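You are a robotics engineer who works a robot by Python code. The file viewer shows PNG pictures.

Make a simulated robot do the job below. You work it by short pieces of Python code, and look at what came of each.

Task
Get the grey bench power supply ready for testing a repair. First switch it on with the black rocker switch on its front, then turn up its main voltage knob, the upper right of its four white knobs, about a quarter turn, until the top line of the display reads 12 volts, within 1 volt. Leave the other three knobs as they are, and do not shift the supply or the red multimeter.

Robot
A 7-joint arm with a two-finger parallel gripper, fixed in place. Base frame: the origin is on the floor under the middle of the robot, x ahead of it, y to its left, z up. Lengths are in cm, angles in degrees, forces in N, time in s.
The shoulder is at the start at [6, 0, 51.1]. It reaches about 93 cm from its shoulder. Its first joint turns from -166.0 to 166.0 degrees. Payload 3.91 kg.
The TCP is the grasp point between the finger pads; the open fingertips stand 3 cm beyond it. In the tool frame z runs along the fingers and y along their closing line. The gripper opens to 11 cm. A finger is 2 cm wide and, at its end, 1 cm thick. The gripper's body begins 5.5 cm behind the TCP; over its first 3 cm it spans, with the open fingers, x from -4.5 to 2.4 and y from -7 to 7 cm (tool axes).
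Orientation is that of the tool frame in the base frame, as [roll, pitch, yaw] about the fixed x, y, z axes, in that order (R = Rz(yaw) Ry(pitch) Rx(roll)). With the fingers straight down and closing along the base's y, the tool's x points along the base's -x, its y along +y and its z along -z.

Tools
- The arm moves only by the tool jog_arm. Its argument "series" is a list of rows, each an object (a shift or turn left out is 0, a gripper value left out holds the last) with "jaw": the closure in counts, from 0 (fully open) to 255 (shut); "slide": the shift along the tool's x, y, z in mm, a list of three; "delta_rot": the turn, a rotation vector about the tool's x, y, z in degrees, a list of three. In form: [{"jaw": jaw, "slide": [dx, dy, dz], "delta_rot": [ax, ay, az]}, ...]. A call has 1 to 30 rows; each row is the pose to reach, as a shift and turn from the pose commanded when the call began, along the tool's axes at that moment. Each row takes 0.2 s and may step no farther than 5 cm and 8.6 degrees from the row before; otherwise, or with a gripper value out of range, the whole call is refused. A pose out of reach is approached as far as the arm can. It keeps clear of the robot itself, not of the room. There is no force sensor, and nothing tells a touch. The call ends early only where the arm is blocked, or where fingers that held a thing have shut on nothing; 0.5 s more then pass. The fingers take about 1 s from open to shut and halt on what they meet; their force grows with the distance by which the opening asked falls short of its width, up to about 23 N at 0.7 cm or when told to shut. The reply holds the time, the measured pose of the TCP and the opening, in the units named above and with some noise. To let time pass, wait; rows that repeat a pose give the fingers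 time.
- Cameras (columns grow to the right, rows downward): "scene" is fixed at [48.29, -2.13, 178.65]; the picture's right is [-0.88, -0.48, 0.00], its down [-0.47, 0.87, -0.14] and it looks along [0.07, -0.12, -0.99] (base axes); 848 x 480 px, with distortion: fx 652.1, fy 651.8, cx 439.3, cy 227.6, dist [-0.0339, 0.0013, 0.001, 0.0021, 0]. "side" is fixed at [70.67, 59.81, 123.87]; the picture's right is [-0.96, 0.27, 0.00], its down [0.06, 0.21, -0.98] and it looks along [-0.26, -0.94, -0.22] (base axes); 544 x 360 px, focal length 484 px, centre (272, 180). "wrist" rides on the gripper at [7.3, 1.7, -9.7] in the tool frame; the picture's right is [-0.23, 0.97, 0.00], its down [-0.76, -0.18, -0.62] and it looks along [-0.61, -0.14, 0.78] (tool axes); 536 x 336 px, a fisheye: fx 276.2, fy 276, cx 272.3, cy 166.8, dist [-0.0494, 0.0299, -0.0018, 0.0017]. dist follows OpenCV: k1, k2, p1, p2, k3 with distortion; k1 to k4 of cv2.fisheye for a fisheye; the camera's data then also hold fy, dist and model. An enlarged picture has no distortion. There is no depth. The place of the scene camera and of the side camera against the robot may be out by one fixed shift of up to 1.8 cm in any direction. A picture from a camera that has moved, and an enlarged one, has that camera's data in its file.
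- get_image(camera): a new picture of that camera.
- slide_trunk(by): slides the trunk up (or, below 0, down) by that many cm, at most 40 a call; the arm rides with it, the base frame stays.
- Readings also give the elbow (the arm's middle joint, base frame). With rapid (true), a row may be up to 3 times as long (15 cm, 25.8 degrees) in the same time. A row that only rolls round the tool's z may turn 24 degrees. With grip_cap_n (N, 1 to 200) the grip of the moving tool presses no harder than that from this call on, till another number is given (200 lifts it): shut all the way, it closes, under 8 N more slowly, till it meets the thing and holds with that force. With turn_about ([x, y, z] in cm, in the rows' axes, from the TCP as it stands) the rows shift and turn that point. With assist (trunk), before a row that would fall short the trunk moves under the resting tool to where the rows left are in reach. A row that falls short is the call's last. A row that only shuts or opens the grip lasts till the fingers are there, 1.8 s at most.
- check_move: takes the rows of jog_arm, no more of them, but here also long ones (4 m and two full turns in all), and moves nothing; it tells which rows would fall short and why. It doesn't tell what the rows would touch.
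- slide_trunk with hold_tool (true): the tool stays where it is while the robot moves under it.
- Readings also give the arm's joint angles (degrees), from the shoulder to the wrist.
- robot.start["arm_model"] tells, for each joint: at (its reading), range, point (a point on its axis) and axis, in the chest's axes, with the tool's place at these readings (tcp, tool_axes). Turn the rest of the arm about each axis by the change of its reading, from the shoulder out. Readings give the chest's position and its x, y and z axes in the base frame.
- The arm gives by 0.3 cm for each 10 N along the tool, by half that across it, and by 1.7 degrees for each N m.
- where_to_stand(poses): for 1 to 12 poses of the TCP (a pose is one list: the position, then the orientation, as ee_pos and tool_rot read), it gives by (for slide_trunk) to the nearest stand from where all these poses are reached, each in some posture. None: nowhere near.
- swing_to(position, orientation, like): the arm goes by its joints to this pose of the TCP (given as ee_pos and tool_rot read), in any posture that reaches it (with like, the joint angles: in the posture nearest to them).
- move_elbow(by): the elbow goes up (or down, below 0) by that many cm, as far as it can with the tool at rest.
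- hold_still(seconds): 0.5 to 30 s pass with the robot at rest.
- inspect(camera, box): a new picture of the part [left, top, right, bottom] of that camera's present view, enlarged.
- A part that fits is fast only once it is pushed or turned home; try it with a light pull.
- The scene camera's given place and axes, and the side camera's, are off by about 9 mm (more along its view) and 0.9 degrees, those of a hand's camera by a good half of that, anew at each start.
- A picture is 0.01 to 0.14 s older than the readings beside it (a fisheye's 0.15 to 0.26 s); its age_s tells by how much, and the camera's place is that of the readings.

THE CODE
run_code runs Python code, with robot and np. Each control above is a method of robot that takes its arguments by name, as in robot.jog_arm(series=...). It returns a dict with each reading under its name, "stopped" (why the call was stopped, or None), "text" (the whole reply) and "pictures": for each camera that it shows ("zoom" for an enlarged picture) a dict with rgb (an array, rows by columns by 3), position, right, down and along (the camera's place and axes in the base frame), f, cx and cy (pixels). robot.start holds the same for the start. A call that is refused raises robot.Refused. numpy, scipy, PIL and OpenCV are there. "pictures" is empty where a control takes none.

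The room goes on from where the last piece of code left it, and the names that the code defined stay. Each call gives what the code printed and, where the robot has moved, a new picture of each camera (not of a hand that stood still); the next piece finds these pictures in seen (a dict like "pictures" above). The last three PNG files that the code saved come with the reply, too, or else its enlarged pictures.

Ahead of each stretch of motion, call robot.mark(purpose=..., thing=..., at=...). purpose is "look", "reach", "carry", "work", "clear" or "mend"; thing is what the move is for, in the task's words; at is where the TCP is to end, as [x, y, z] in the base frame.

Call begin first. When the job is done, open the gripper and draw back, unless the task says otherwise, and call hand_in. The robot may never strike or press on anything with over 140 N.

Request:
begin()

```text
The code runs in /workdir/runs/start0.
clock: 0.0
ee_pos: [33.51, -4.03, 83.11]
tool_rot: [-179.9, 0.0, 179.9]
grip_width: 10.99
joint angles: [12.3, -11.2, 2.7, 81.7, 0.6, 109.5, -9.5]
elbow: [2.34, 0.93, 88.52]
trunk travel left (down, up): [-6.6, 12.4]
chest position: [0.05, 0.08, 51.07]
chest axes: [[1.0, 0.0, -0.0004], [0.0, 1.0, -0.001], [0.0004, 0.001, 1.0]]
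at 0 s; pictures: scene, wrist, side
```

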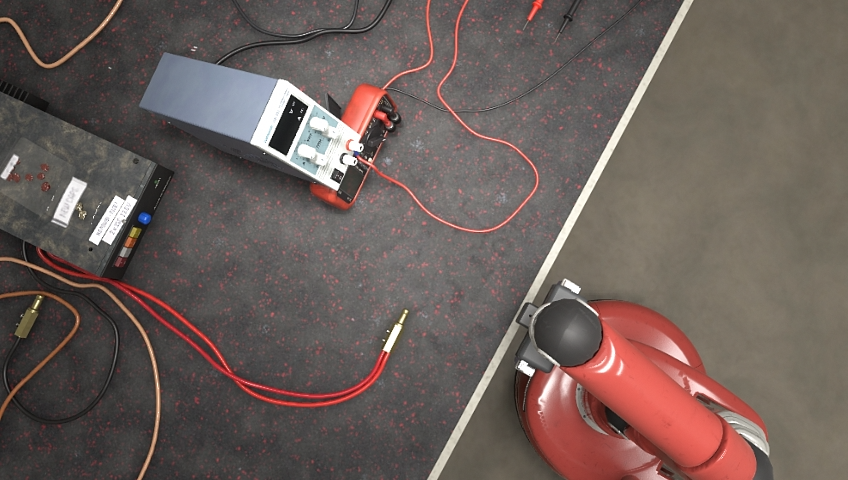

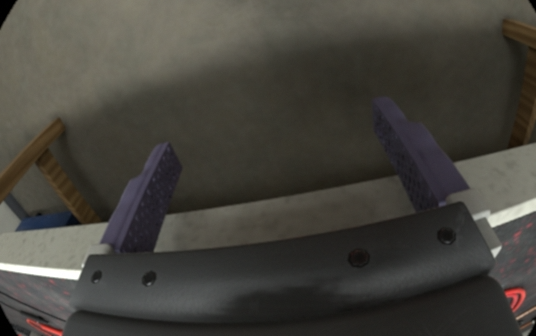

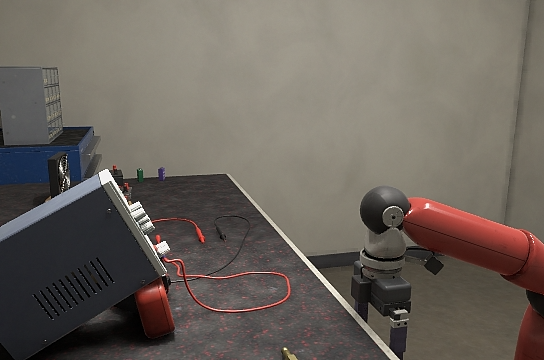

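```python
print({k:v for k,v in robot.start.items() if k!='pictures'})
for c,p in robot.start['pictures'].items():
    print(c,{k:v for k,v in p.items() if k!='rgb'})
z1=robot.inspect(camera='scene',box=[240,70,420,220])
z2=robot.inspect(camera='side',box=[70,155,220,345])
for z in (z1,z2):
    print(z['text']); p=z['pictures']['zoom']; print(p['rgb'].shape,{k:v for k,v in p.items() if k!='rgb'})
```

```text
{'stopped': None, 'text': 'clock: 0.0\nee_pos: [33.51, -4.03, 83.11]\ntool_rot: [-179.9, 0.0, 179.9]\ngrip_width: 10.99\njoint angles: [12.3, -11.2, 2.7, 81.7, 0.6, 109.5, -9.5]\nelbow: [2.34, 0.93, 88.52]\ntrunk travel left (down, up): [-6.6, 12.4]\nchest position: [0.05, 0.08, 51.07]\nchest axes: [[1.0, 0.0, -0.0004], [0.0, 1.0, -0.001], [0.0004, 0.001, 1.0]]', 'clock': 0.0, 'ee_pos': [33.51, -4.03, 83.11], 'tool_rot': [-179.9, 0.0, 179.9], 'grip_width': 10.99, 'joint angles': [12.3, -11.2, 2.7, 81.7, 0.6, 109.5, -9.5], 'elbow': [2.34, 0.93, 88.52], 'trunk travel left (down, up)': [-6.6, 12.4], 'chest position': [0.05, 0.08, 51.07], 'chest axes': [[1.0, 0.0, -0.0004], [0.0, 1.0, -0.001], [0.0004, 0.001, 1.0]], 'arm_model': {'at': [12.31, -11.2, 2.71, 81.66, 0.56, 109.52, -9.47], 'range': [[-164.0, 164.0], [-84.0, 118.0], [-147.0, 147.0], [2.0, 147.0], [-164.0, 164.0], [-115.0, 115.0], [-172.0, 172.0]], 'point': [[5.99, -0.03, -16.73], [5.98, -0.05, 0.02], [3.84, 0.4, 11.04], [2.54, 0.85, 37.49], [11.57, -0.63, 44.77], [33.42, -4.28, 52.63], [33.42, -4.27, 45.63]], 'axis': [[0.0004, 0.001, -1.0], [0.2132, 0.977, 0.001], [-0.1901, 0.0404, 0.9809], [0.1677, 0.9858, -0.0081], [0.9296, -0.1553, 0.3344], [0.1645, 0.9864, 0.0011], [0.0004, 0.001, -1.0]], 'slides': [False, False, False, False, False, False, False], 'tcp': [33.43, -4.26, 32.13], 'tool_axes': [[-1.0, -0.0001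, -0.0004], [-0.0001, 1.0, 0.001], [0.0004, 0.001, -1.0]]}}
scene {'position': array([ 48.29,  -2.13, 178.65]), 'right': array([-0.8797, -0.4756,  0.    ]), 'down': array([-0.4711,  0.8714, -0.1367]), 'along': array([ 0.065 , -0.1202, -0.9906]), 'f': 652.1, 'cx': 439.3, 'cy': 227.6, 'fy': 651.8, 'dist': array([-0.0339,  0.0013,  0.001 ,  0.0021,  0.    ]), 'model': 'radial', 'age_s': 0.058}
wrist {'position': array([26.4 , -2.22, 92.89]), 'right': array([ 0.228 ,  0.9737, -0.0014]), 'down': array([ 0.7622, -0.1775,  0.6226]), 'along': array([ 0.6059, -0.143 , -0.7826]), 'f': 276.2, 'cx': 272.3, 'cy': 166.8, 'fy': 276.0, 'dist': array([-0.0494,  0.0299, -0.0018,  0.0017]), 'model': 'fisheye', 'age_s': 0.223}
side {'position': array([ 70.67,  59.81, 123.87]), 'right': array([-0.9637,  0.2669,  0.    ]), 'down': array([ 0.0578,  0.2088, -0.9762]), 'along': array([-0.2606, -0.9408, -0.2167]), 'f': 484.3, 'cx': 272.0, 'cy': 180.0, 'age_s': 0.075}
3.19 times; it has an f, cx and cy of its own
(482, 848, 3) {'position': array([ 48.29,  -2.13, 178.65]), 'right': array([-0.8797, -0.4756,  0.    ]), 'down': array([-0.4711,  0.8714, -0.1367]), 'along': array([ 0.065 , -0.1202, -0.9906]), 'f': 2077.2, 'cx': 774.7, 'cy': 505.9, 'age_s': 0.058}
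1.89 times; it has an f, cx and cy of its own
(360, 544, 3) {'position': array([ 70.67,  59.81, 123.87]), 'right': array([-0.9637,  0.2669,  0.    ]), 'down': array([ 0.0578,  0.2088, -0.9762]), 'along': array([-0.2606, -0.9408, -0.2167]), 'f': 917.5, 'cx': 512.6, 'cy': 47.4, 'age_s': 0.075}
at 0 s; pictures: 002_zoom.png, 003_zoom.png
```

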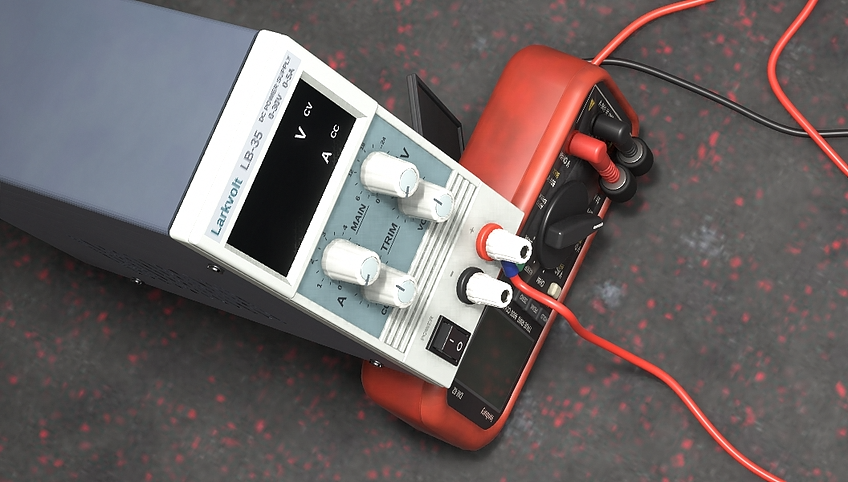

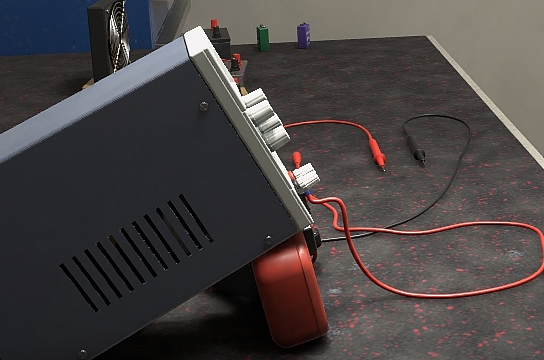

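```python
import cv2
from PIL import Image
Z={}
def zoom(cam,box,name=None,up=1):
    z=robot.inspect(camera=cam,box=box)
    p=z['pictures']['zoom']
    print(z['text'],p['rgb'].shape,p['f'],p['cx'],p['cy'])
    if name:
        Z[name]=p
        im=p['rgb']
        if up!=1: im=cv2.resize(im,None,fx=up,fy=up,interpolation=cv2.INTER_CUBIC)
        Image.fromarray(im).save(name+'.png')
    return p
zoom('scene',[270,110,390,195],'s1',up=1.5)
zoom('side',[105,165,165,235],'d1',up=2)
zoom('side',[120,225,190,290],'d2',up=2)
```

```text
5.63 times; it has an f, cx and cy of its own (482, 848, 3) 3669.1 1041.6 665.6
5.14 times; it has an f, cx and cy of its own (360, 544, 3) 2490.5 976.6 77.1
5.54 times; it has an f, cx and cy of its own (360, 544, 3) 2682.1 920.0 -249.2
at 0 s; pictures: s1.png, d1.png, d2.png
```

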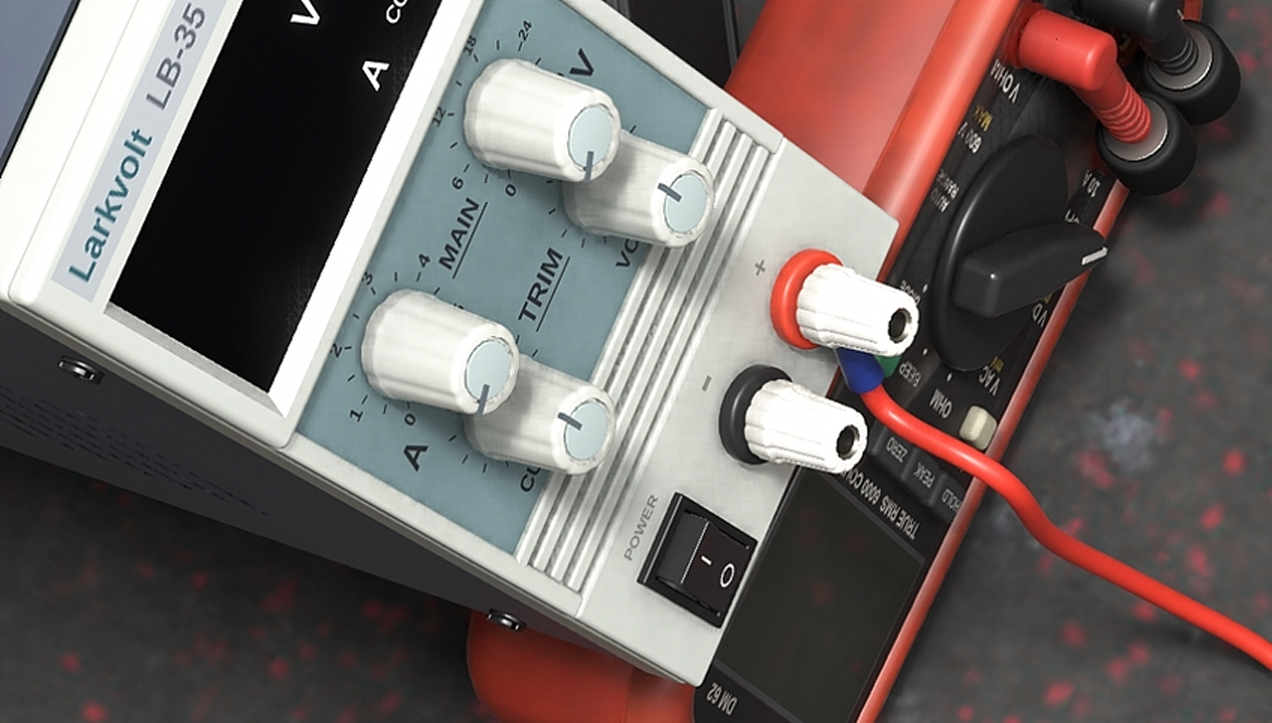

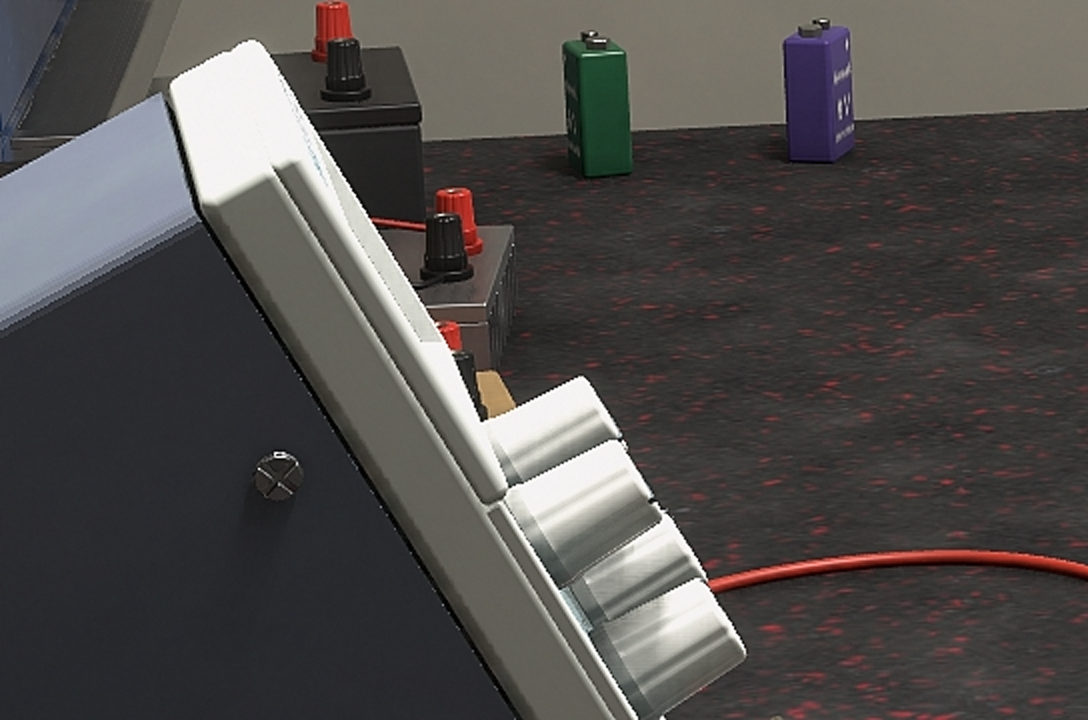

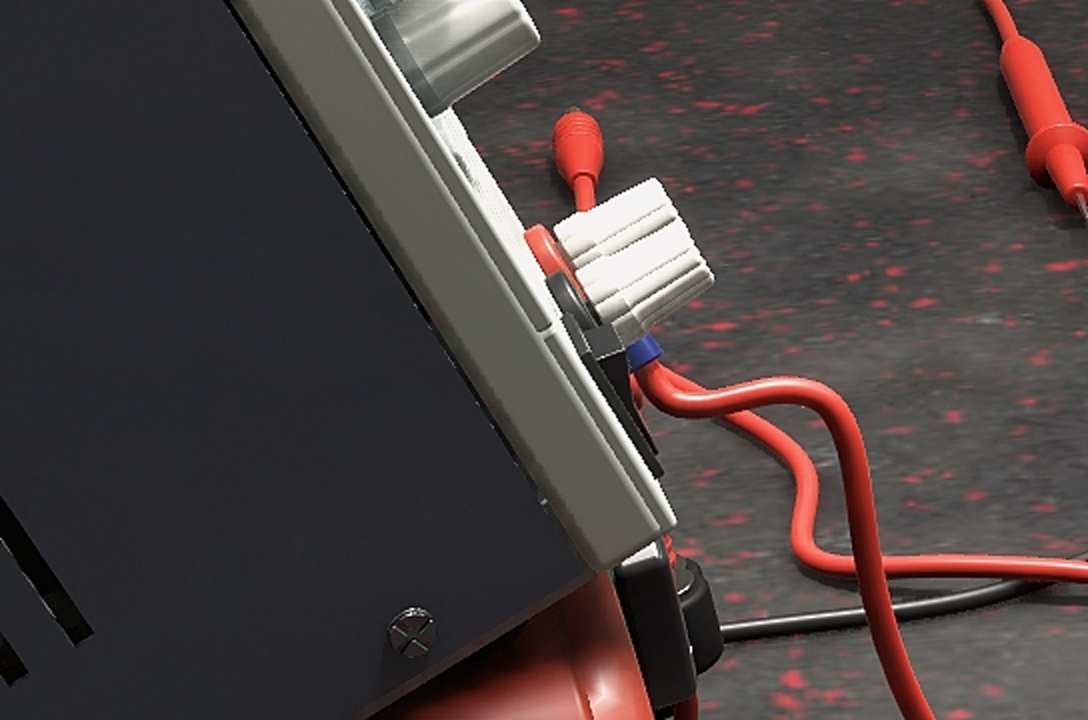

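```python
from scipy.spatial.transform import Rotation as Rot
np.set_printoptions(precision=3,suppress=True,linewidth=150)
def ray(p,u,v,up=1):
    if up!=1: u=(u+0.5)/up-0.5; v=(v+0.5)/up-0.5
    K=np.array([[p['f'],0,p['cx']],[0,p.get('fy',p['f']),p['cy']],[0,0,1.]])
    if p.get('model')=='fisheye':
        x,y=cv2.fisheye.undistortPoints(np.array([[[u,v]]],float),K,np.array(p['dist'],float))[0,0]
    elif p.get('model')=='radial':
        x,y=cv2.undistortPoints(np.array([[[u,v]]],float),K,np.array(p['dist'],float))[0,0]
    else:
        x=(u-p['cx'])/p['f']; y=(v-p['cy'])/p.get('fy',p['f'])
    d=x*np.array(p['right'])+y*np.array(p['down'])+np.array(p['along'])
    return np.array(p['position'],float),d/np.linalg.norm(d)
def tri(*rs):
    A=np.zeros((3,3));b=np.zeros(3)
    for o,d in rs:
        M=np.eye(3)-np.outer(d,d);A+=M;b+=M@o
    X=np.linalg.solve(A,b)
    return X,[np.linalg.norm(np.cross(X-o,d)).round(2) for o,d in rs]
def proj(p,X,up=1):
    X=np.atleast_2d(X)-np.array(p['position'])
    C=np.stack([X@p['right'],X@p['down'],X@p['along']],1)
    K=np.array([[p['f'],0,p['cx']],[0,p.get('fy',p['f']),p['cy']],[0,0,1.]])
    if p.get('model')=='fisheye':
        uv=cv2.fisheye.projectPoints(C[None],np.zeros(3),np.zeros(3),K,np.array(p['dist'],float))[0][0]
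    else:
        uv=cv2.projectPoints(C,np.zeros(3),np.zeros(3),K,np.array(p.get('dist',np.zeros(5)),float))[0][:,0]
    return (uv+0.5)*up-0.5
Z['s0']=z1['pictures']['zoom'];Z['d0']=z2['pictures']['zoom']
pairs={
'screwT':(('s1',80,370,1.5),('d1',279,476,2)),
'screwB':(('s1',506,620,1.5),('d2',412,632,2)),
'cornBL':(('s1',700,684,1.5),('d2',675,526,2)),
'bezBL':(('s1',285,447,1.5),('d1',505,497,2)),
'cornTL':(('s0',187,243,1),('d1',290,163,2)),
'cornTR':(('s0',283,35,1),('d1',255,41,2)),
'Amain':(('s1',490,369,1.5),('d1',640,474,2)),
'Vmain':(('s1',591,137,1.5),('d1',604,411,2)),
'Atrim':(('s1',587,428,1.5),('d1',724,617,2)),
'Vtrim':(('s1',686,201,1.5),('d1',686,548,2)),
'neg':(('s1',847,441,1.5),('d2',699,252,2)),
'pos':(('s1',899,324,1.5),('d2',671,205,2)),
'rockTL':(('s1',681,583,1.5),('d2',622,349,2)),
'rockTR':(('s1',709,519,1.5),('d2',609,323,2)),
}
P={}
for k,v in pairs.items():
    X,e=tri(*[ray(Z[n],a,b,u) for n,a,b,u in v]);P[k]=X;print(k,X,e)
zoom('scene',[495,265,615,385],'sg',up=1.5)
zoom('side',[335,240,455,360],'dg',up=2)
Image.fromarray(cv2.resize(robot.start['pictures']['wrist']['rgb'],None,fx=2.5,fy=2.5,interpolation=cv2.INTER_CUBIC)).save('w0.png')
```

```text
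screwT [ 75.205  -9.058 104.929] [np.float64(0.01), np.float64(0.01)]
screwB [71.327 -9.83  93.506] [np.float64(0.07), np.float64(0.07)]
cornBL [ 67.854 -10.29   94.445] [np.float64(0.13), np.float64(0.13)]
bezBL [ 72.339  -9.52  104.287] [np.float64(0.04), np.float64(0.04)]
cornTL [ 74.83   -8.96  109.311] [np.float64(0.06), np.float64(0.06)]
cornTR [ 75.641 -16.913 109.493] [np.float64(0.03), np.float64(0.03)]
Amain [ 70.522 -11.887 103.819] [np.float64(0.05), np.float64(0.05)]
Vmain [ 70.96  -15.454 103.836] [np.float64(0.03), np.float64(0.03)]
Atrim [ 69.501 -12.088 101.521] [np.float64(0.1), np.float64(0.1)]
Vtrim [ 69.925 -15.68  101.543] [np.float64(0.08), np.float64(0.08)]
neg [ 67.169 -14.387  96.852] [np.float64(0.14), np.float64(0.14)]
pos [ 67.401 -16.358  96.884] [np.float64(0.1), np.float64(0.1)]
rockTL [ 68.379 -11.298  96.674] [np.float64(0.1), np.float64(0.1)]
rockTR [ 68.499 -12.365  96.665] [np.float64(0.1), np.float64(0.1)]
4.00 times; it has an f, cx and cy of its own (482, 848, 3) 2609.9 -39.8 -149.9
3.00 times; it has an f, cx and cy of its own (360, 544, 3) 1452.8 -97.0 -180.0
at 0 s; pictures: sg.png, dg.png, w0.png
```

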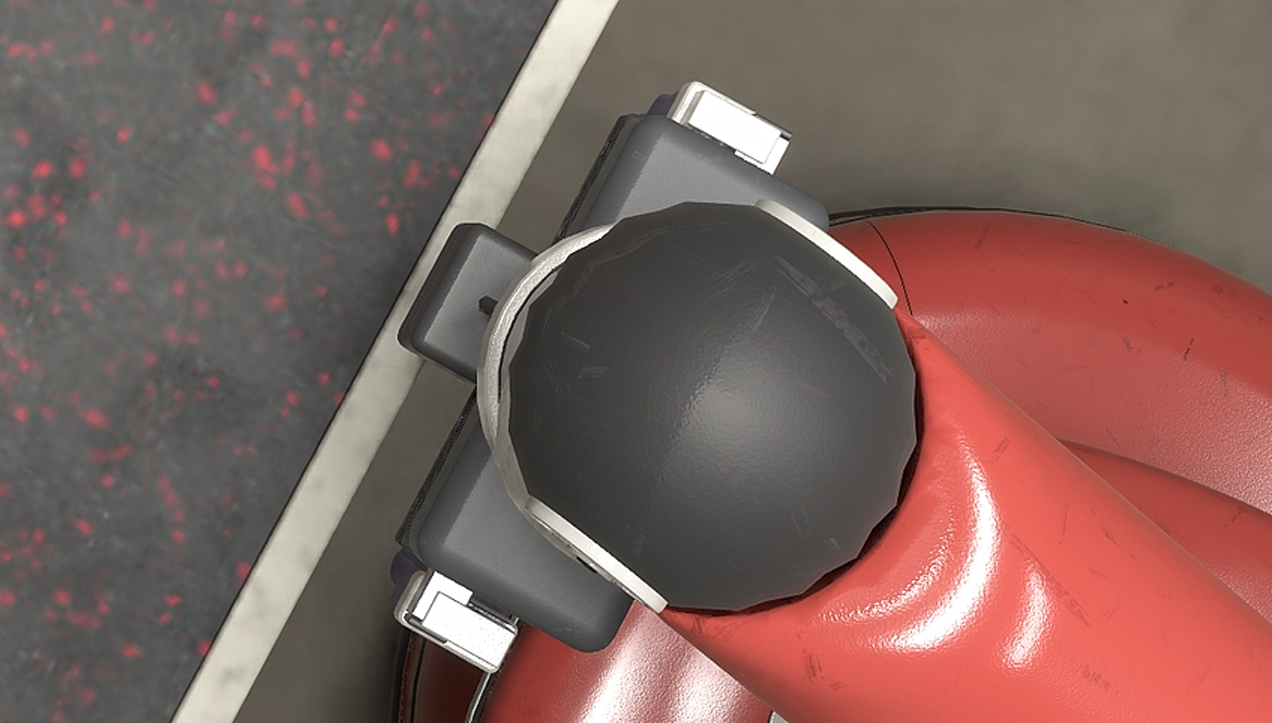

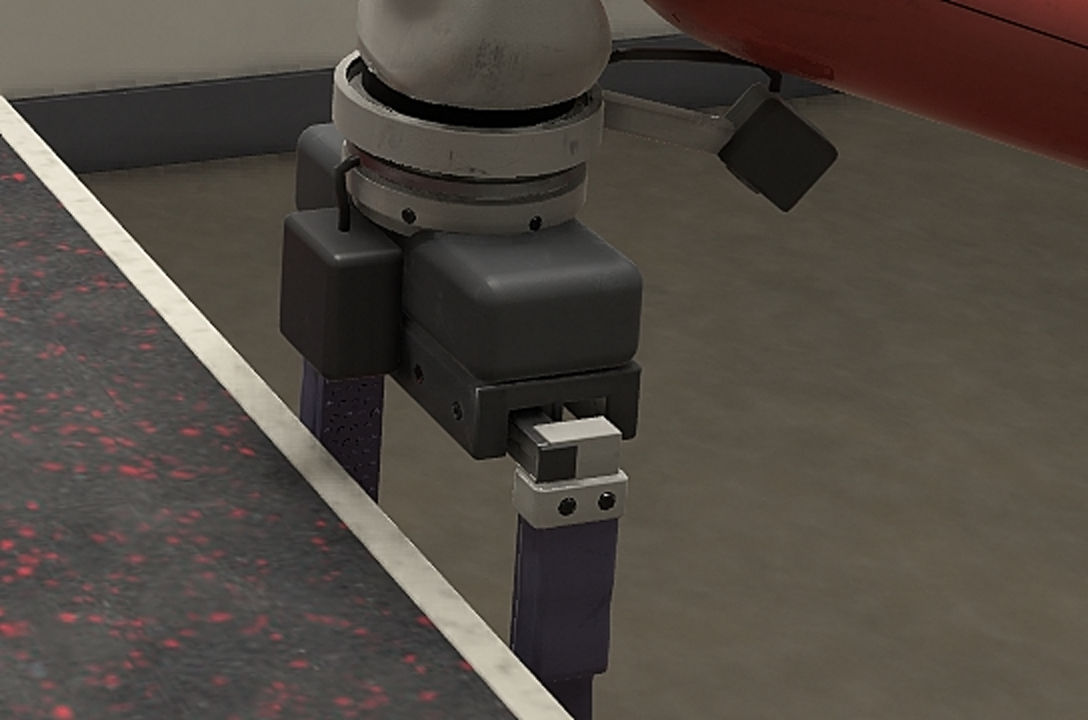

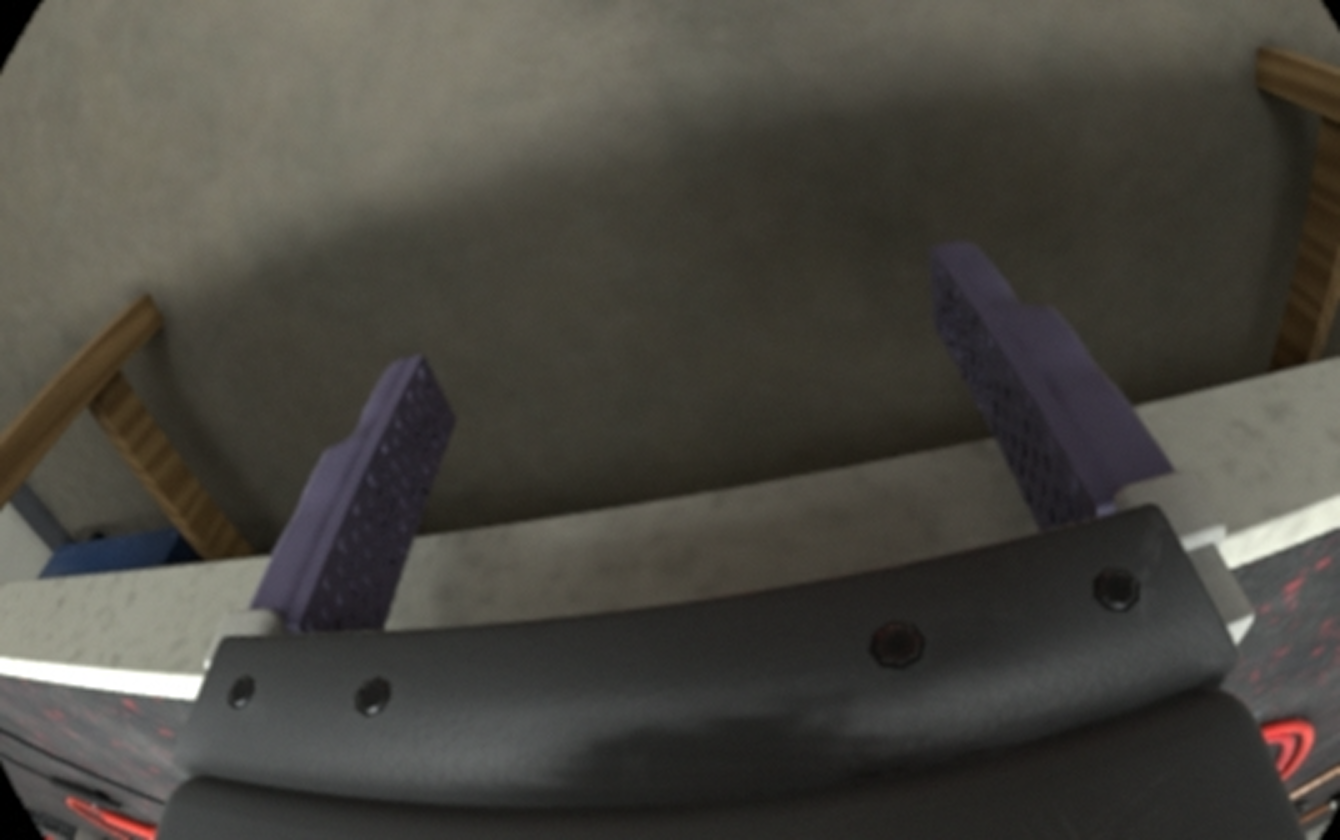

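```python
S=robot.start['pictures']['scene'];D=robot.start['pictures']['side'];W0=robot.start['pictures']['wrist']
for k,(a,b) in {'redtip':((523,31),(204,247)),'blktip':((556,41),(226,244)),'plug':((407,310),(284,348)),'loop':((537,178),(289,283))}.items():
    print(k,*tri(ray(S,*a),ray(D,*b)))
def onz(p,u,v,z,up=1):
    o,d=ray(p,u,v,up);return o+d*(z-o[2])/d[2]
for z in (85,86,87):
    print(z,onz(S,693,0,z),onz(S,437,479,z),onz(D,229,174,z),onz(D,398,359,z))
r=(P['Vmain']-P['Amain'])+(P['Vtrim']-P['Atrim'])+(P['cornTR']-P['cornTL']);r/=np.linalg.norm(r)
u=(P['Vmain']-P['Vtrim'])+(P['Amain']-P['Atrim'])+(P['cornTL']-P['bezBL'])+(P['bezBL']-P['cornBL']);u/=np.linalg.norm(u)
print(r,u,r@u,np.degrees(np.arctan2(r[0],-r[1])),np.degrees(np.arccos(u[2])))
# gripper landmarks
print('slider corners',tri(ray(Z['sg'],497,669,1.5),ray(Z['dg'],620,434,2)))
print('wrist centre',tri(ray(Z['sg'],713,405,1.5),ray(D,386,210)), 'model',np.array([33.42,-4.28,52.63])+[0.05+.02,0.08+.05,51.07])
def pose(rd): return np.array(rd['ee_pos']),Rot.from_euler('xyz',rd['tool_rot'],degrees=True).as_matrix()
p0,R0=pose(robot.start)
for t in ([1,-5.5,3],[-1,-5.5,3],[1,-6.5,3],[1,5.5,3],[-1,5.5,3],[1,6.5,3]):
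    print(t,proj(W0,p0+R0@t,2.5))
zoom('wrist',[130,125,210,195],'wl',up=2)
zoom('wrist',[350,80,430,150],'wr',up=2)
zoom('scene',[300,135,380,190],'s2',up=1.5)
```

```text
redtip [ 57.613 -46.242  84.589] [np.float64(0.05), np.float64(0.05)]
blktip [ 52.386 -47.238  84.47 ] [np.float64(0.13), np.float64(0.13)]
plug [52.488 -0.745 84.941] [np.float64(0.38), np.float64(0.38)]
loop [ 44.213 -27.024  82.568] [np.float64(1.11), np.float64(1.11)]
85 [ 37.002 -63.105  85.   ] [38.057 17.529 85.   ] [  37.282 -123.912   85.   ] [37.692  6.356 85.   ]
86 [ 37.122 -62.454  86.   ] [38.167 17.319 86.   ] [  38.141 -119.185   86.   ] [38.541  7.731 86.   ]
87 [ 37.243 -61.803  87.   ] [38.276 17.109 87.   ] [  39.    -114.459   87.   ] [39.389  9.107 87.   ]
[ 0.11  -0.994  0.015] [0.42  0.082 0.904] -0.021772425423616414 6.314496639790837 25.311574029301198
slider corners (array([32.817, -0.849, 87.716]), [np.float64(0.63), np.float64(0.63)])
wrist centre (array([ 33.809,  -7.41 , 102.343]), [np.float64(0.65), np.float64(0.65)]) model [ 33.49  -4.15 103.7 ]
[1, -5.5, 3] [[429.259 329.368]]
[-1, -5.5, 3] [[462.634 397.875]]
[1, -6.5, 3] [[393.486 339.165]]
[1, 5.5, 3] [[923.307 226.829]]
[-1, 5.5, 3] [[927.726 308.251]]
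[1, 6.5, 3] [[966.966 220.632]]
5.55 times; it has an f, cx and cy of its own (536, 536, 3) 1533.9 889.0 310.8
4.94 times; it has an f, cx and cy of its own (536, 536, 3) 1365.5 -397.0 567.5
8.70 times; it has an f, cx and cy of its own (482, 848, 3) 5675.2 1290.7 809.7
at 0 s; pictures: wl.png, wr.png, s2.png
```

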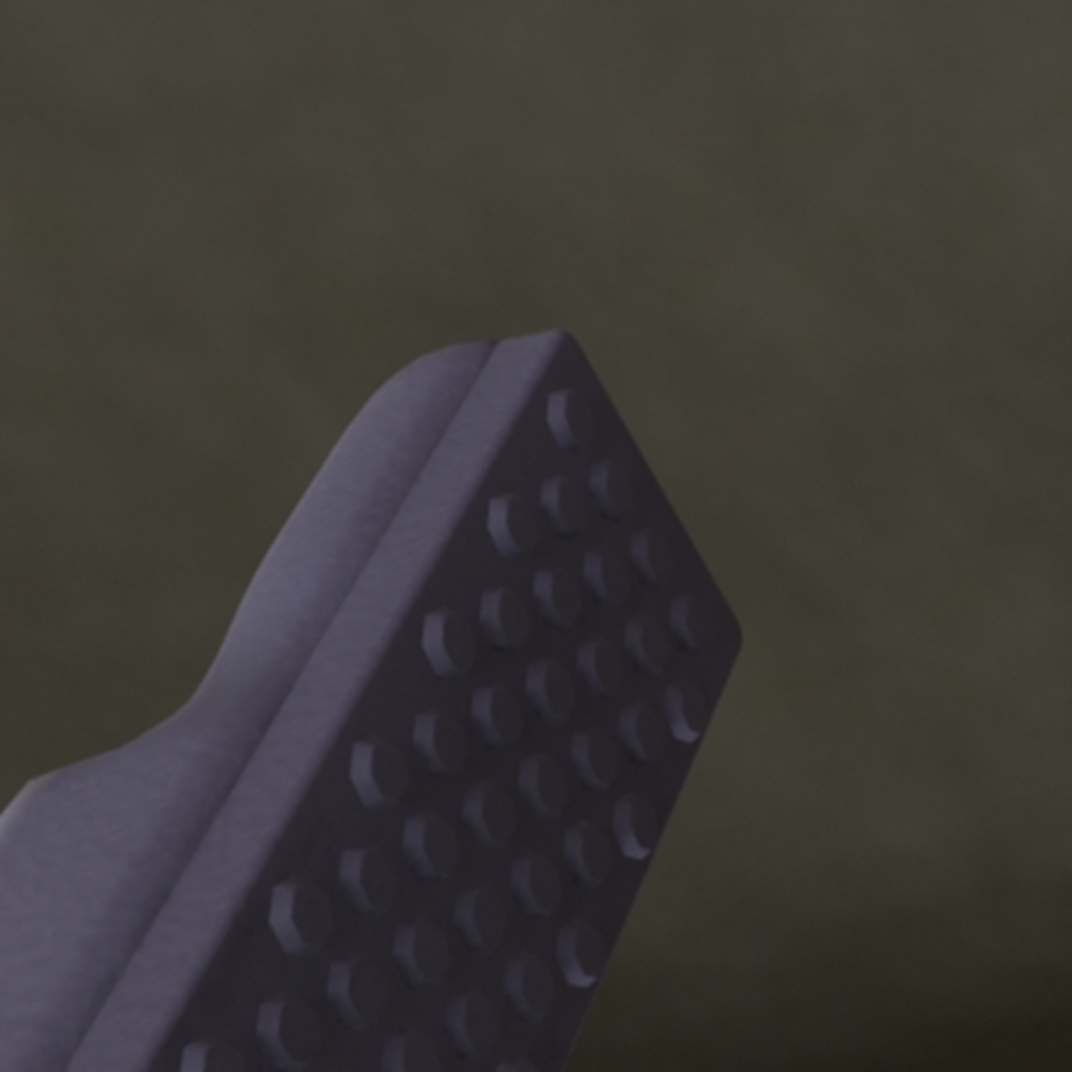

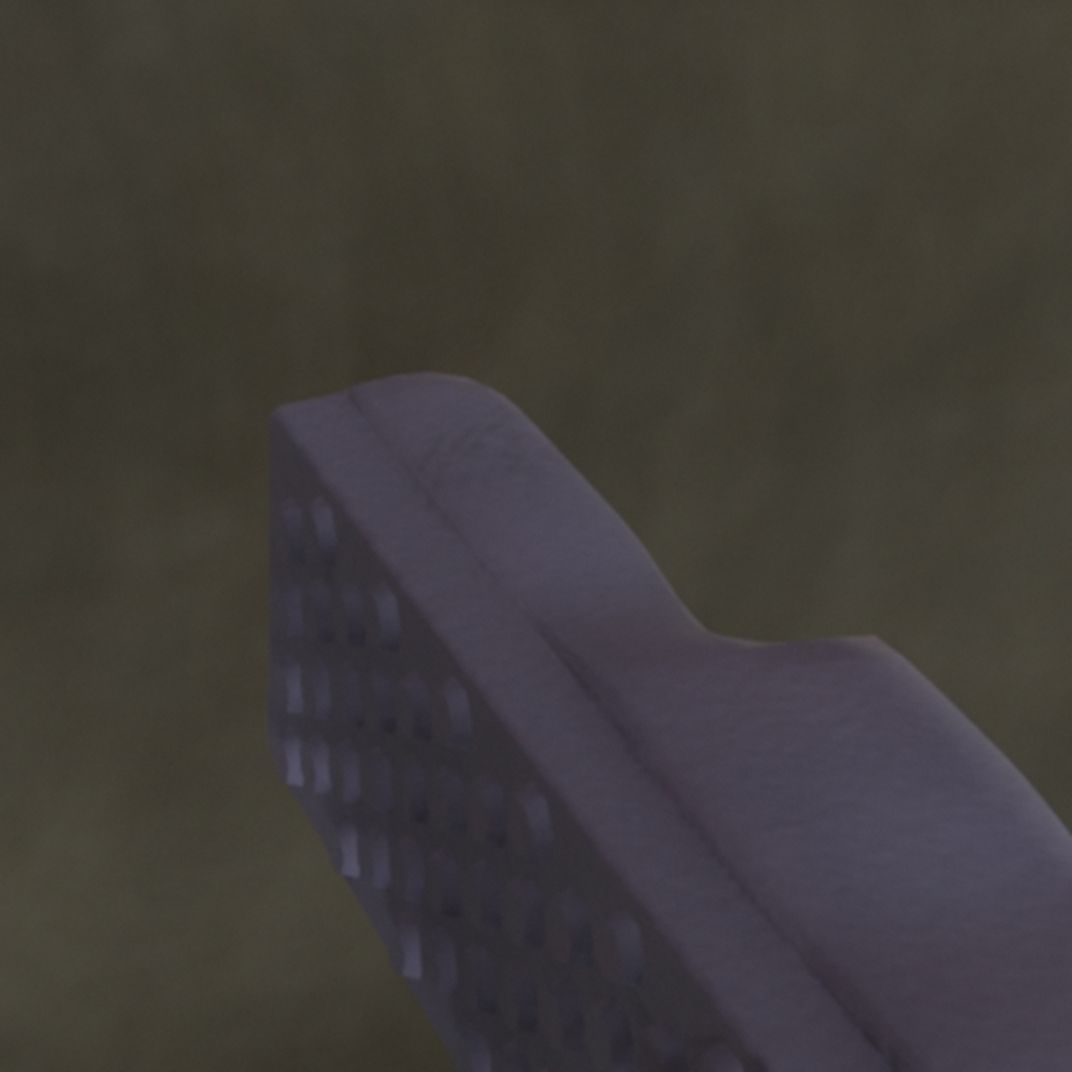

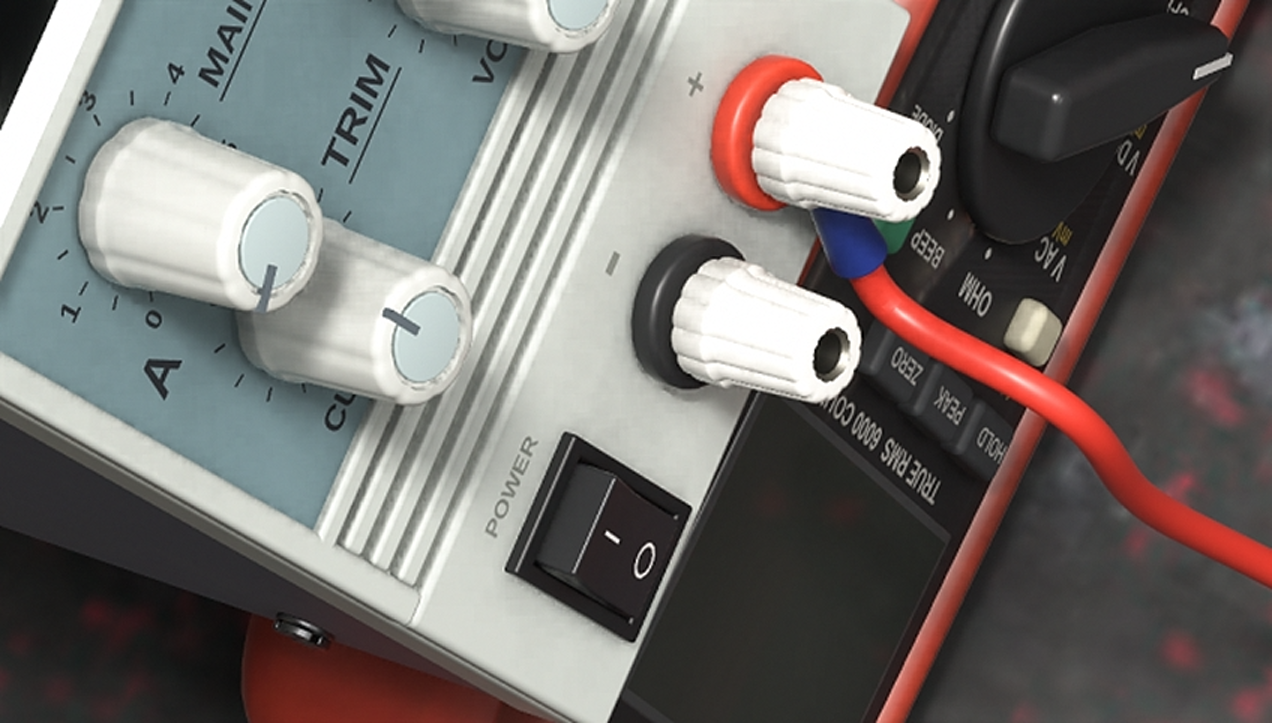

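```python
from scipy.spatial.transform import Slerp
def toolR(pitch,yaw,roll=0):
    p,y=np.radians([pitch,yaw])
    z=np.array([np.cos(p)*np.cos(y),np.cos(p)*np.sin(y),-np.sin(p)]);yy=np.array([-np.sin(y),np.cos(y),0]);x=np.cross(yy,z)
    return np.stack([x,yy,z],1)@Rot.from_euler('z',roll,degrees=True).as_matrix()
cmd=[p0.copy(),R0.copy()]
def rows(path):
    out=[]
    for p,R,j in path:
        d={'slide':(10*cmd[1].T@(p-cmd[0])).tolist(),'delta_rot':Rot.from_matrix(cmd[1].T@R).as_rotvec(degrees=True).tolist()}
        if j is not None: d['jaw']=int(round(j))
        out.append(d)
    return out
def go(path,**kw):
    rd=robot.jog_arm(series=rows(path),**kw)
    print(rd['text'],rd['stopped'])
    cmd[0],cmd[1]=path[-1][0].copy(),path[-1][1].copy()
    print('cmd',cmd[0],Rot.from_matrix(cmd[1]).as_euler('xyz',degrees=True))
    return rd
def sm(t): t=np.clip(t,0,1);return t*t*(3-2*t)
def bez(c,s): return (1-s)**3*c[0]+3*s*(1-s)**2*c[1]+3*s*s*(1-s)*c[2]+s**3*c[3]
def slerp(A,B,s): return A@Rot.from_rotvec(Rot.from_matrix(A.T@B).as_rotvec()*s).as_matrix()
R1=toolR(20,6.5)
rock=np.array([68.1,-9.6,97.8])
p1=rock-R1@np.array([0.8,0,3+6.0])
print(p1)
c=[p0,np.array([32,-4,99.]),p1-R1[:,2]*14+[0,0,-3],p1]
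N=18;path=[]
for i in range(1,N+1):
    s=sm(i/N)
    p=bez(c,s);R=slerp(R0,R1,np.clip((s-0.12)/0.88,0,1)*0.6+0.4*sm((s-0.12)/0.88))
    path.append((p,R,255*np.clip((i-4)/10,0,1)))
    print(i,p,'tip',p+R@[-1,0,3],'cam',p+R@[9.5,1.7,-9.7],'wr',p+R@[0,0,-20.5], np.degrees(Rot.from_matrix(R0.T@R).magnitude()).round(1))
print(robot.check_move(series=rows(path))['text'])
Rk=toolR(25,6.5)
print(robot.where_to_stand(poses=[list(np.array([71,-13.2,105])-Rk[:,2]*2)+list(Rot.from_matrix(toolR(25,6.5,a)).as_euler('xyz',degrees=True)) for a in (-50,0,50)])['text'])
```

```text
[ 59.969 -10.526 101.63 ]
1 [33.474 -4.031 83.532] tip [34.473 -4.038 80.532] cam [23.977 -2.298 93.229] wr [ 33.474  -3.995 104.032] 0.0
2 [33.412 -4.055 84.705] tip [34.412 -4.062 81.705] cam [23.915 -2.321 94.402] wr [ 33.412  -4.019 105.204] 0.0
3 [33.437 -4.149 86.454] tip [34.437 -4.156 83.454] cam [23.94  -2.415 96.151] wr [ 33.437  -4.113 106.954] 0.0
4 [33.686 -4.368 88.588] tip [34.701 -4.373 85.594] cam [24.137 -2.641 98.236] wr [ 33.578  -4.338 109.088] 0.3
5 [34.284 -4.754 90.912] tip [35.479 -4.744 87.984] cam [24.163 -3.109 99.973] wr [ 32.942  -4.799 111.368] 3.8
6 [35.326 -5.323 93.247] tip [36.76  -5.29  90.429] cam [ 24.477  -3.792 101.443] wr [ 32.291  -5.48  113.521] 8.6
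7 [36.855 -6.06  95.444] tip [38.575 -5.997 92.791] cam [ 25.193  -4.673 102.465] wr [ 31.714  -6.373 115.286] 14.6
8 [38.858 -6.917 97.386] tip [40.89  -6.817 94.964] cam [ 26.411  -5.697 102.935] wr [ 31.33   -7.431 116.447] 21.7
9 [41.272 -7.825 98.999] tip [43.607 -7.683 96.872] cam [ 28.18   -6.785 102.84 ] wr [ 31.268  -8.58  116.877] 29.4
10 [ 43.986  -8.704 100.247] tip [46.59  -8.518 98.462] cam [ 30.479  -7.839 102.261] wr [ 31.632  -9.721 116.575] 37.3
11 [ 46.863  -9.473 101.13 ] tip [49.679 -9.245 99.708] cam [ 33.2    -8.768 101.339] wr [ 32.466 -10.757 115.666] 45.0
12 [ 49.752 -10.074 101.678] tip [ 52.716  -9.808 100.607] cam [ 36.157  -9.501 100.24 ] wr [ 33.72  -11.605 114.361] 52.0
13 [ 52.5   -10.472 101.944] tip [ 55.556 -10.175 101.186] cam [ 39.121 -10.003  99.115] wr [ 35.26  -12.216 112.898] 57.9
14 [ 54.97  -10.671 102.   ] tip [ 58.075 -10.35  101.497] cam [ 41.865 -10.277  98.082] wr [ 36.9   -12.585 111.491] 62.7
15 [ 57.042 -10.708 101.923] tip [ 60.17  -10.37  101.611] cam [ 44.198 -10.364  97.217] wr [ 38.439 -12.745 110.292] 66.2
16 [ 58.619 -10.647 101.792] tip [ 61.756 -10.297 101.608] cam [ 45.976 -10.335  96.567] wr [ 39.697 -12.766 109.391] 68.5
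17 [ 59.619 -10.564 101.676] tip [ 62.759 -10.208 101.566] cam [ 47.1   -10.269  96.161] wr [ 40.531 -12.73  108.833] 69.8
18 [ 59.969 -10.526 101.63 ] tip [ 63.11  -10.169 101.544] cam [ 47.492 -10.237  96.02 ] wr [ 40.829 -12.707 108.641] 70.3
would fall short: row 4, 5, 6, 7, 8 (row 4: joint 6 at its end (1 is at the shoulder); short by 2.3 cm and 0.0 degrees; another posture of the arm reaches the last pose; with assist the robot looks for a place from which the rows are in reach)
by: None
at 0 s; pictures: scene, wrist, side
```

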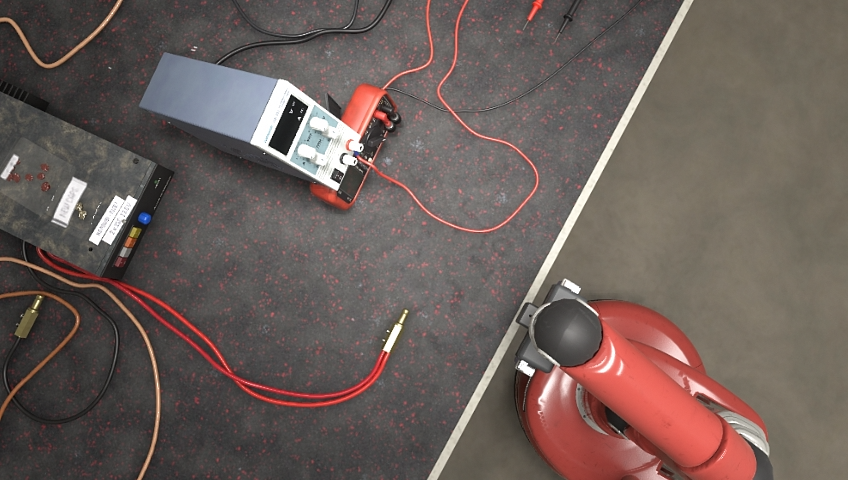

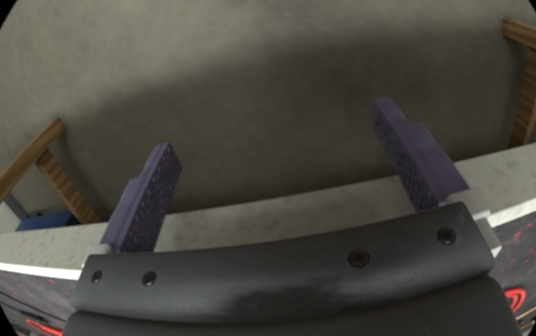

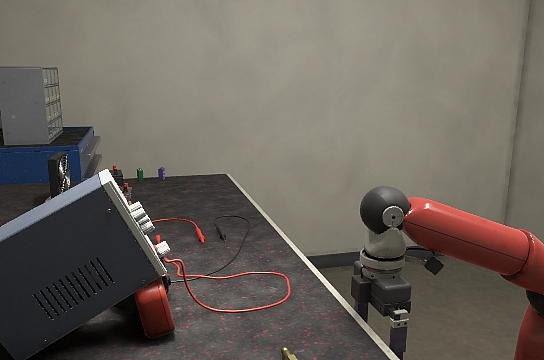

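```python
from scipy.optimize import least_squares
AM=robot.start['arm_model']
def fk(q,h=0):
    R=np.eye(3);t=np.zeros(3);pts=[]
    for i in range(7):
        a=np.array(AM['axis'][i]);pt=np.array(AM['point'][i]);pts.append(R@pt+t)
        Ri=Rot.from_rotvec(a*np.radians(q[i]-AM['at'][i])).as_matrix()
        t=t+R@(pt-Ri@pt);R=R@Ri
    ch=np.array(robot.start['chest position'])+[0,0,h]
    return R@AM['tcp']+t+ch,R@np.array(AM['tool_axes']).T,np.array(pts)+ch
def ik(p,R,h,q0=None):
    q0=np.array(AM['at'] if q0 is None else q0,float);rg=np.array(AM['range'])
    def f(q):
        a,B,_=fk(q,h);return np.r_[a-p,30*Rot.from_matrix(R.T@B).as_rotvec(),0.002*(q-q0)]
    s=least_squares(f,q0,bounds=(rg[:,0],rg[:,1]));return s.x,np.linalg.norm(s.fun[:6])
pts=np.array(AM['point']);print(np.linalg.norm(pts[3]-pts[1]),np.linalg.norm(pts[5]-pts[3]))
pk=np.array([70.7,-13.2,105.1])-Rk[:,2]*2
for h in (6,8,10,11,12,12.4):
    print(h,'knob',*ik(pk,Rk,h),'rock',*ik(p1+6*R1[:,2],R1,h))
for pit in (25,20,15):
  for a in (-50,0,50):
    Rr=toolR(pit,6.5,a)
    print(pit,a,robot.where_to_stand(poses=[list(np.array([70.7,-13.2,105.1])-Rr[:,2]*2)+list(Rot.from_matrix(Rr).as_euler('xyz',degrees=True))])['text'])
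```

```text
37.638338167352714 34.7722719993963
6 knob [ 20.411  33.602   7.894  12.111  17.176  71.28  -18.195] 1.5776852235703829 rock [ 21.02    9.666   5.597  64.312  31.016  42.196 -32.868] 0.0012624048903852824
8 knob [ 21.007  34.509  11.431  12.266  14.083  71.629 -18.286] 0.30025789164079547 rock [ 20.919   8.361   5.222  69.508  33.888  39.012 -36.339] 0.0015025311081653377
10 knob [ 23.401  25.844  10.29   32.578  18.999  61.08  -22.713] 0.0013870435764699446 rock [ 20.868   7.35    4.988  74.22   36.987  36.075 -40.059] 0.0017644932108455585
11 knob [ 23.809  23.575   9.719  38.413  20.815  57.846 -24.52 ] 0.0008608308099154584 rock [ 20.867   6.941   4.919  76.426  38.654  34.689 -42.04 ] 0.001908223836983978
12 knob [ 24.072  21.844   9.283  43.152  22.372  55.155 -26.189] 0.0007064926216985004 rock [ 20.883   6.59    4.881  78.544  40.415  33.354 -44.117] 0.0020629519250606994
12.4 knob [ 24.155  21.25    9.137  44.851  22.95   54.175 -26.834] 0.0006987655848119961 rock [ 20.894   6.466   4.873  79.369  41.148  32.835 -44.978] 0.0021283371524214003
25 -50 by: None
25 0 by: None
25 50 by: None
20 -50 by: None
20 0 by: None
20 50 by: None
15 -50 by: 10.0
15 0 by: 10.0
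15 50 by: 10.0
at 0 s; pictures: scene, wrist, side
```

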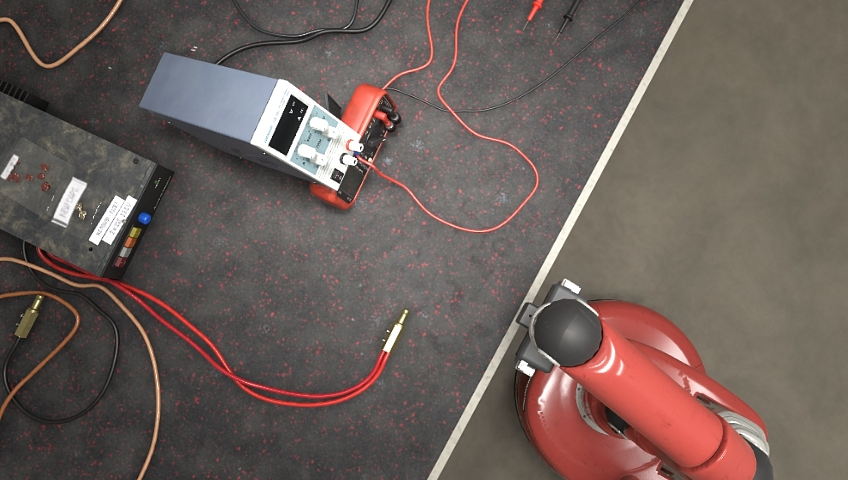

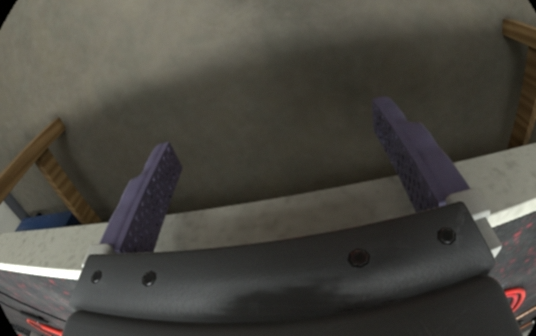

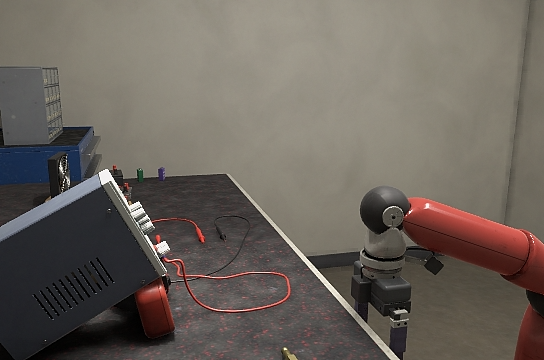

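```python
robot.mark(purpose='reach',thing='black rocker switch',at=[33.5,-4.0,95.3])
rd=robot.slide_trunk(by=12.2);print(rd['text'])
H=rd['chest position'][2]-robot.start['chest position'][2]
pa,Ra=pose(rd);cmd[:]=[pa.copy(),Ra.copy()]
c=[pa,pa+[7,-2,5],p1-[8,-1,-1],p1]
N=15;path=[]
for i in range(1,N+1):
    s=sm(i/N)
    path.append((bez(c,s),slerp(Ra,R1,s),255*np.clip(i/11,0,1)))
print(robot.check_move(series=rows(path))['text'])
print(robot.check_move(series=rows(path+[(p1+7*R1[:,2],R1,None),(pk-4*Rk[:,2],toolR(25,6.5,-45),None),(pk+Rk[:,2]*.5,toolR(25,6.5,-45),None),(pk+Rk[:,2]*.5,toolR(25,6.5,50),None)]))['text'])
zoom('side',[335,200,455,330],'dg2',up=2)
zoom('scene',[500,265,640,405],'sg2',up=1.5)
zoom('side',[335,90,455,220],'dg3',up=2)
```

```text
clock: 2.1
ee_pos: [33.46, -4.01, 95.36]
tool_rot: [-179.9, 0.0, 179.9]
grip_width: 10.99
joint angles: [12.2, -11.2, 2.7, 81.6, 0.5, 109.6, -9.4]
elbow: [2.47, 1.0, 100.86]
trunk travel left (down, up): [-18.8, 0.2]
chest position: [0.08, 0.08, 63.26]
chest axes: [[1.0, 0.0, -0.0004], [0.0, 1.0, -0.001], [0.0004, 0.001, 1.0]]
every row is in reach
every row is in reach
2.77 times; it has an f, cx and cy of its own (360, 544, 3) 1341.0 -68.6 -55.4
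3.43 times; it has an f, cx and cy of its own (482, 848, 3) 2233.9 -24.8 -128.3
2.77 times; it has an f, cx and cy of its own (360, 544, 3) 1341.0 -68.6 249.2
at 2 s; pictures: scene, wrist, side, dg2.png, sg2.png, dg3.png
```

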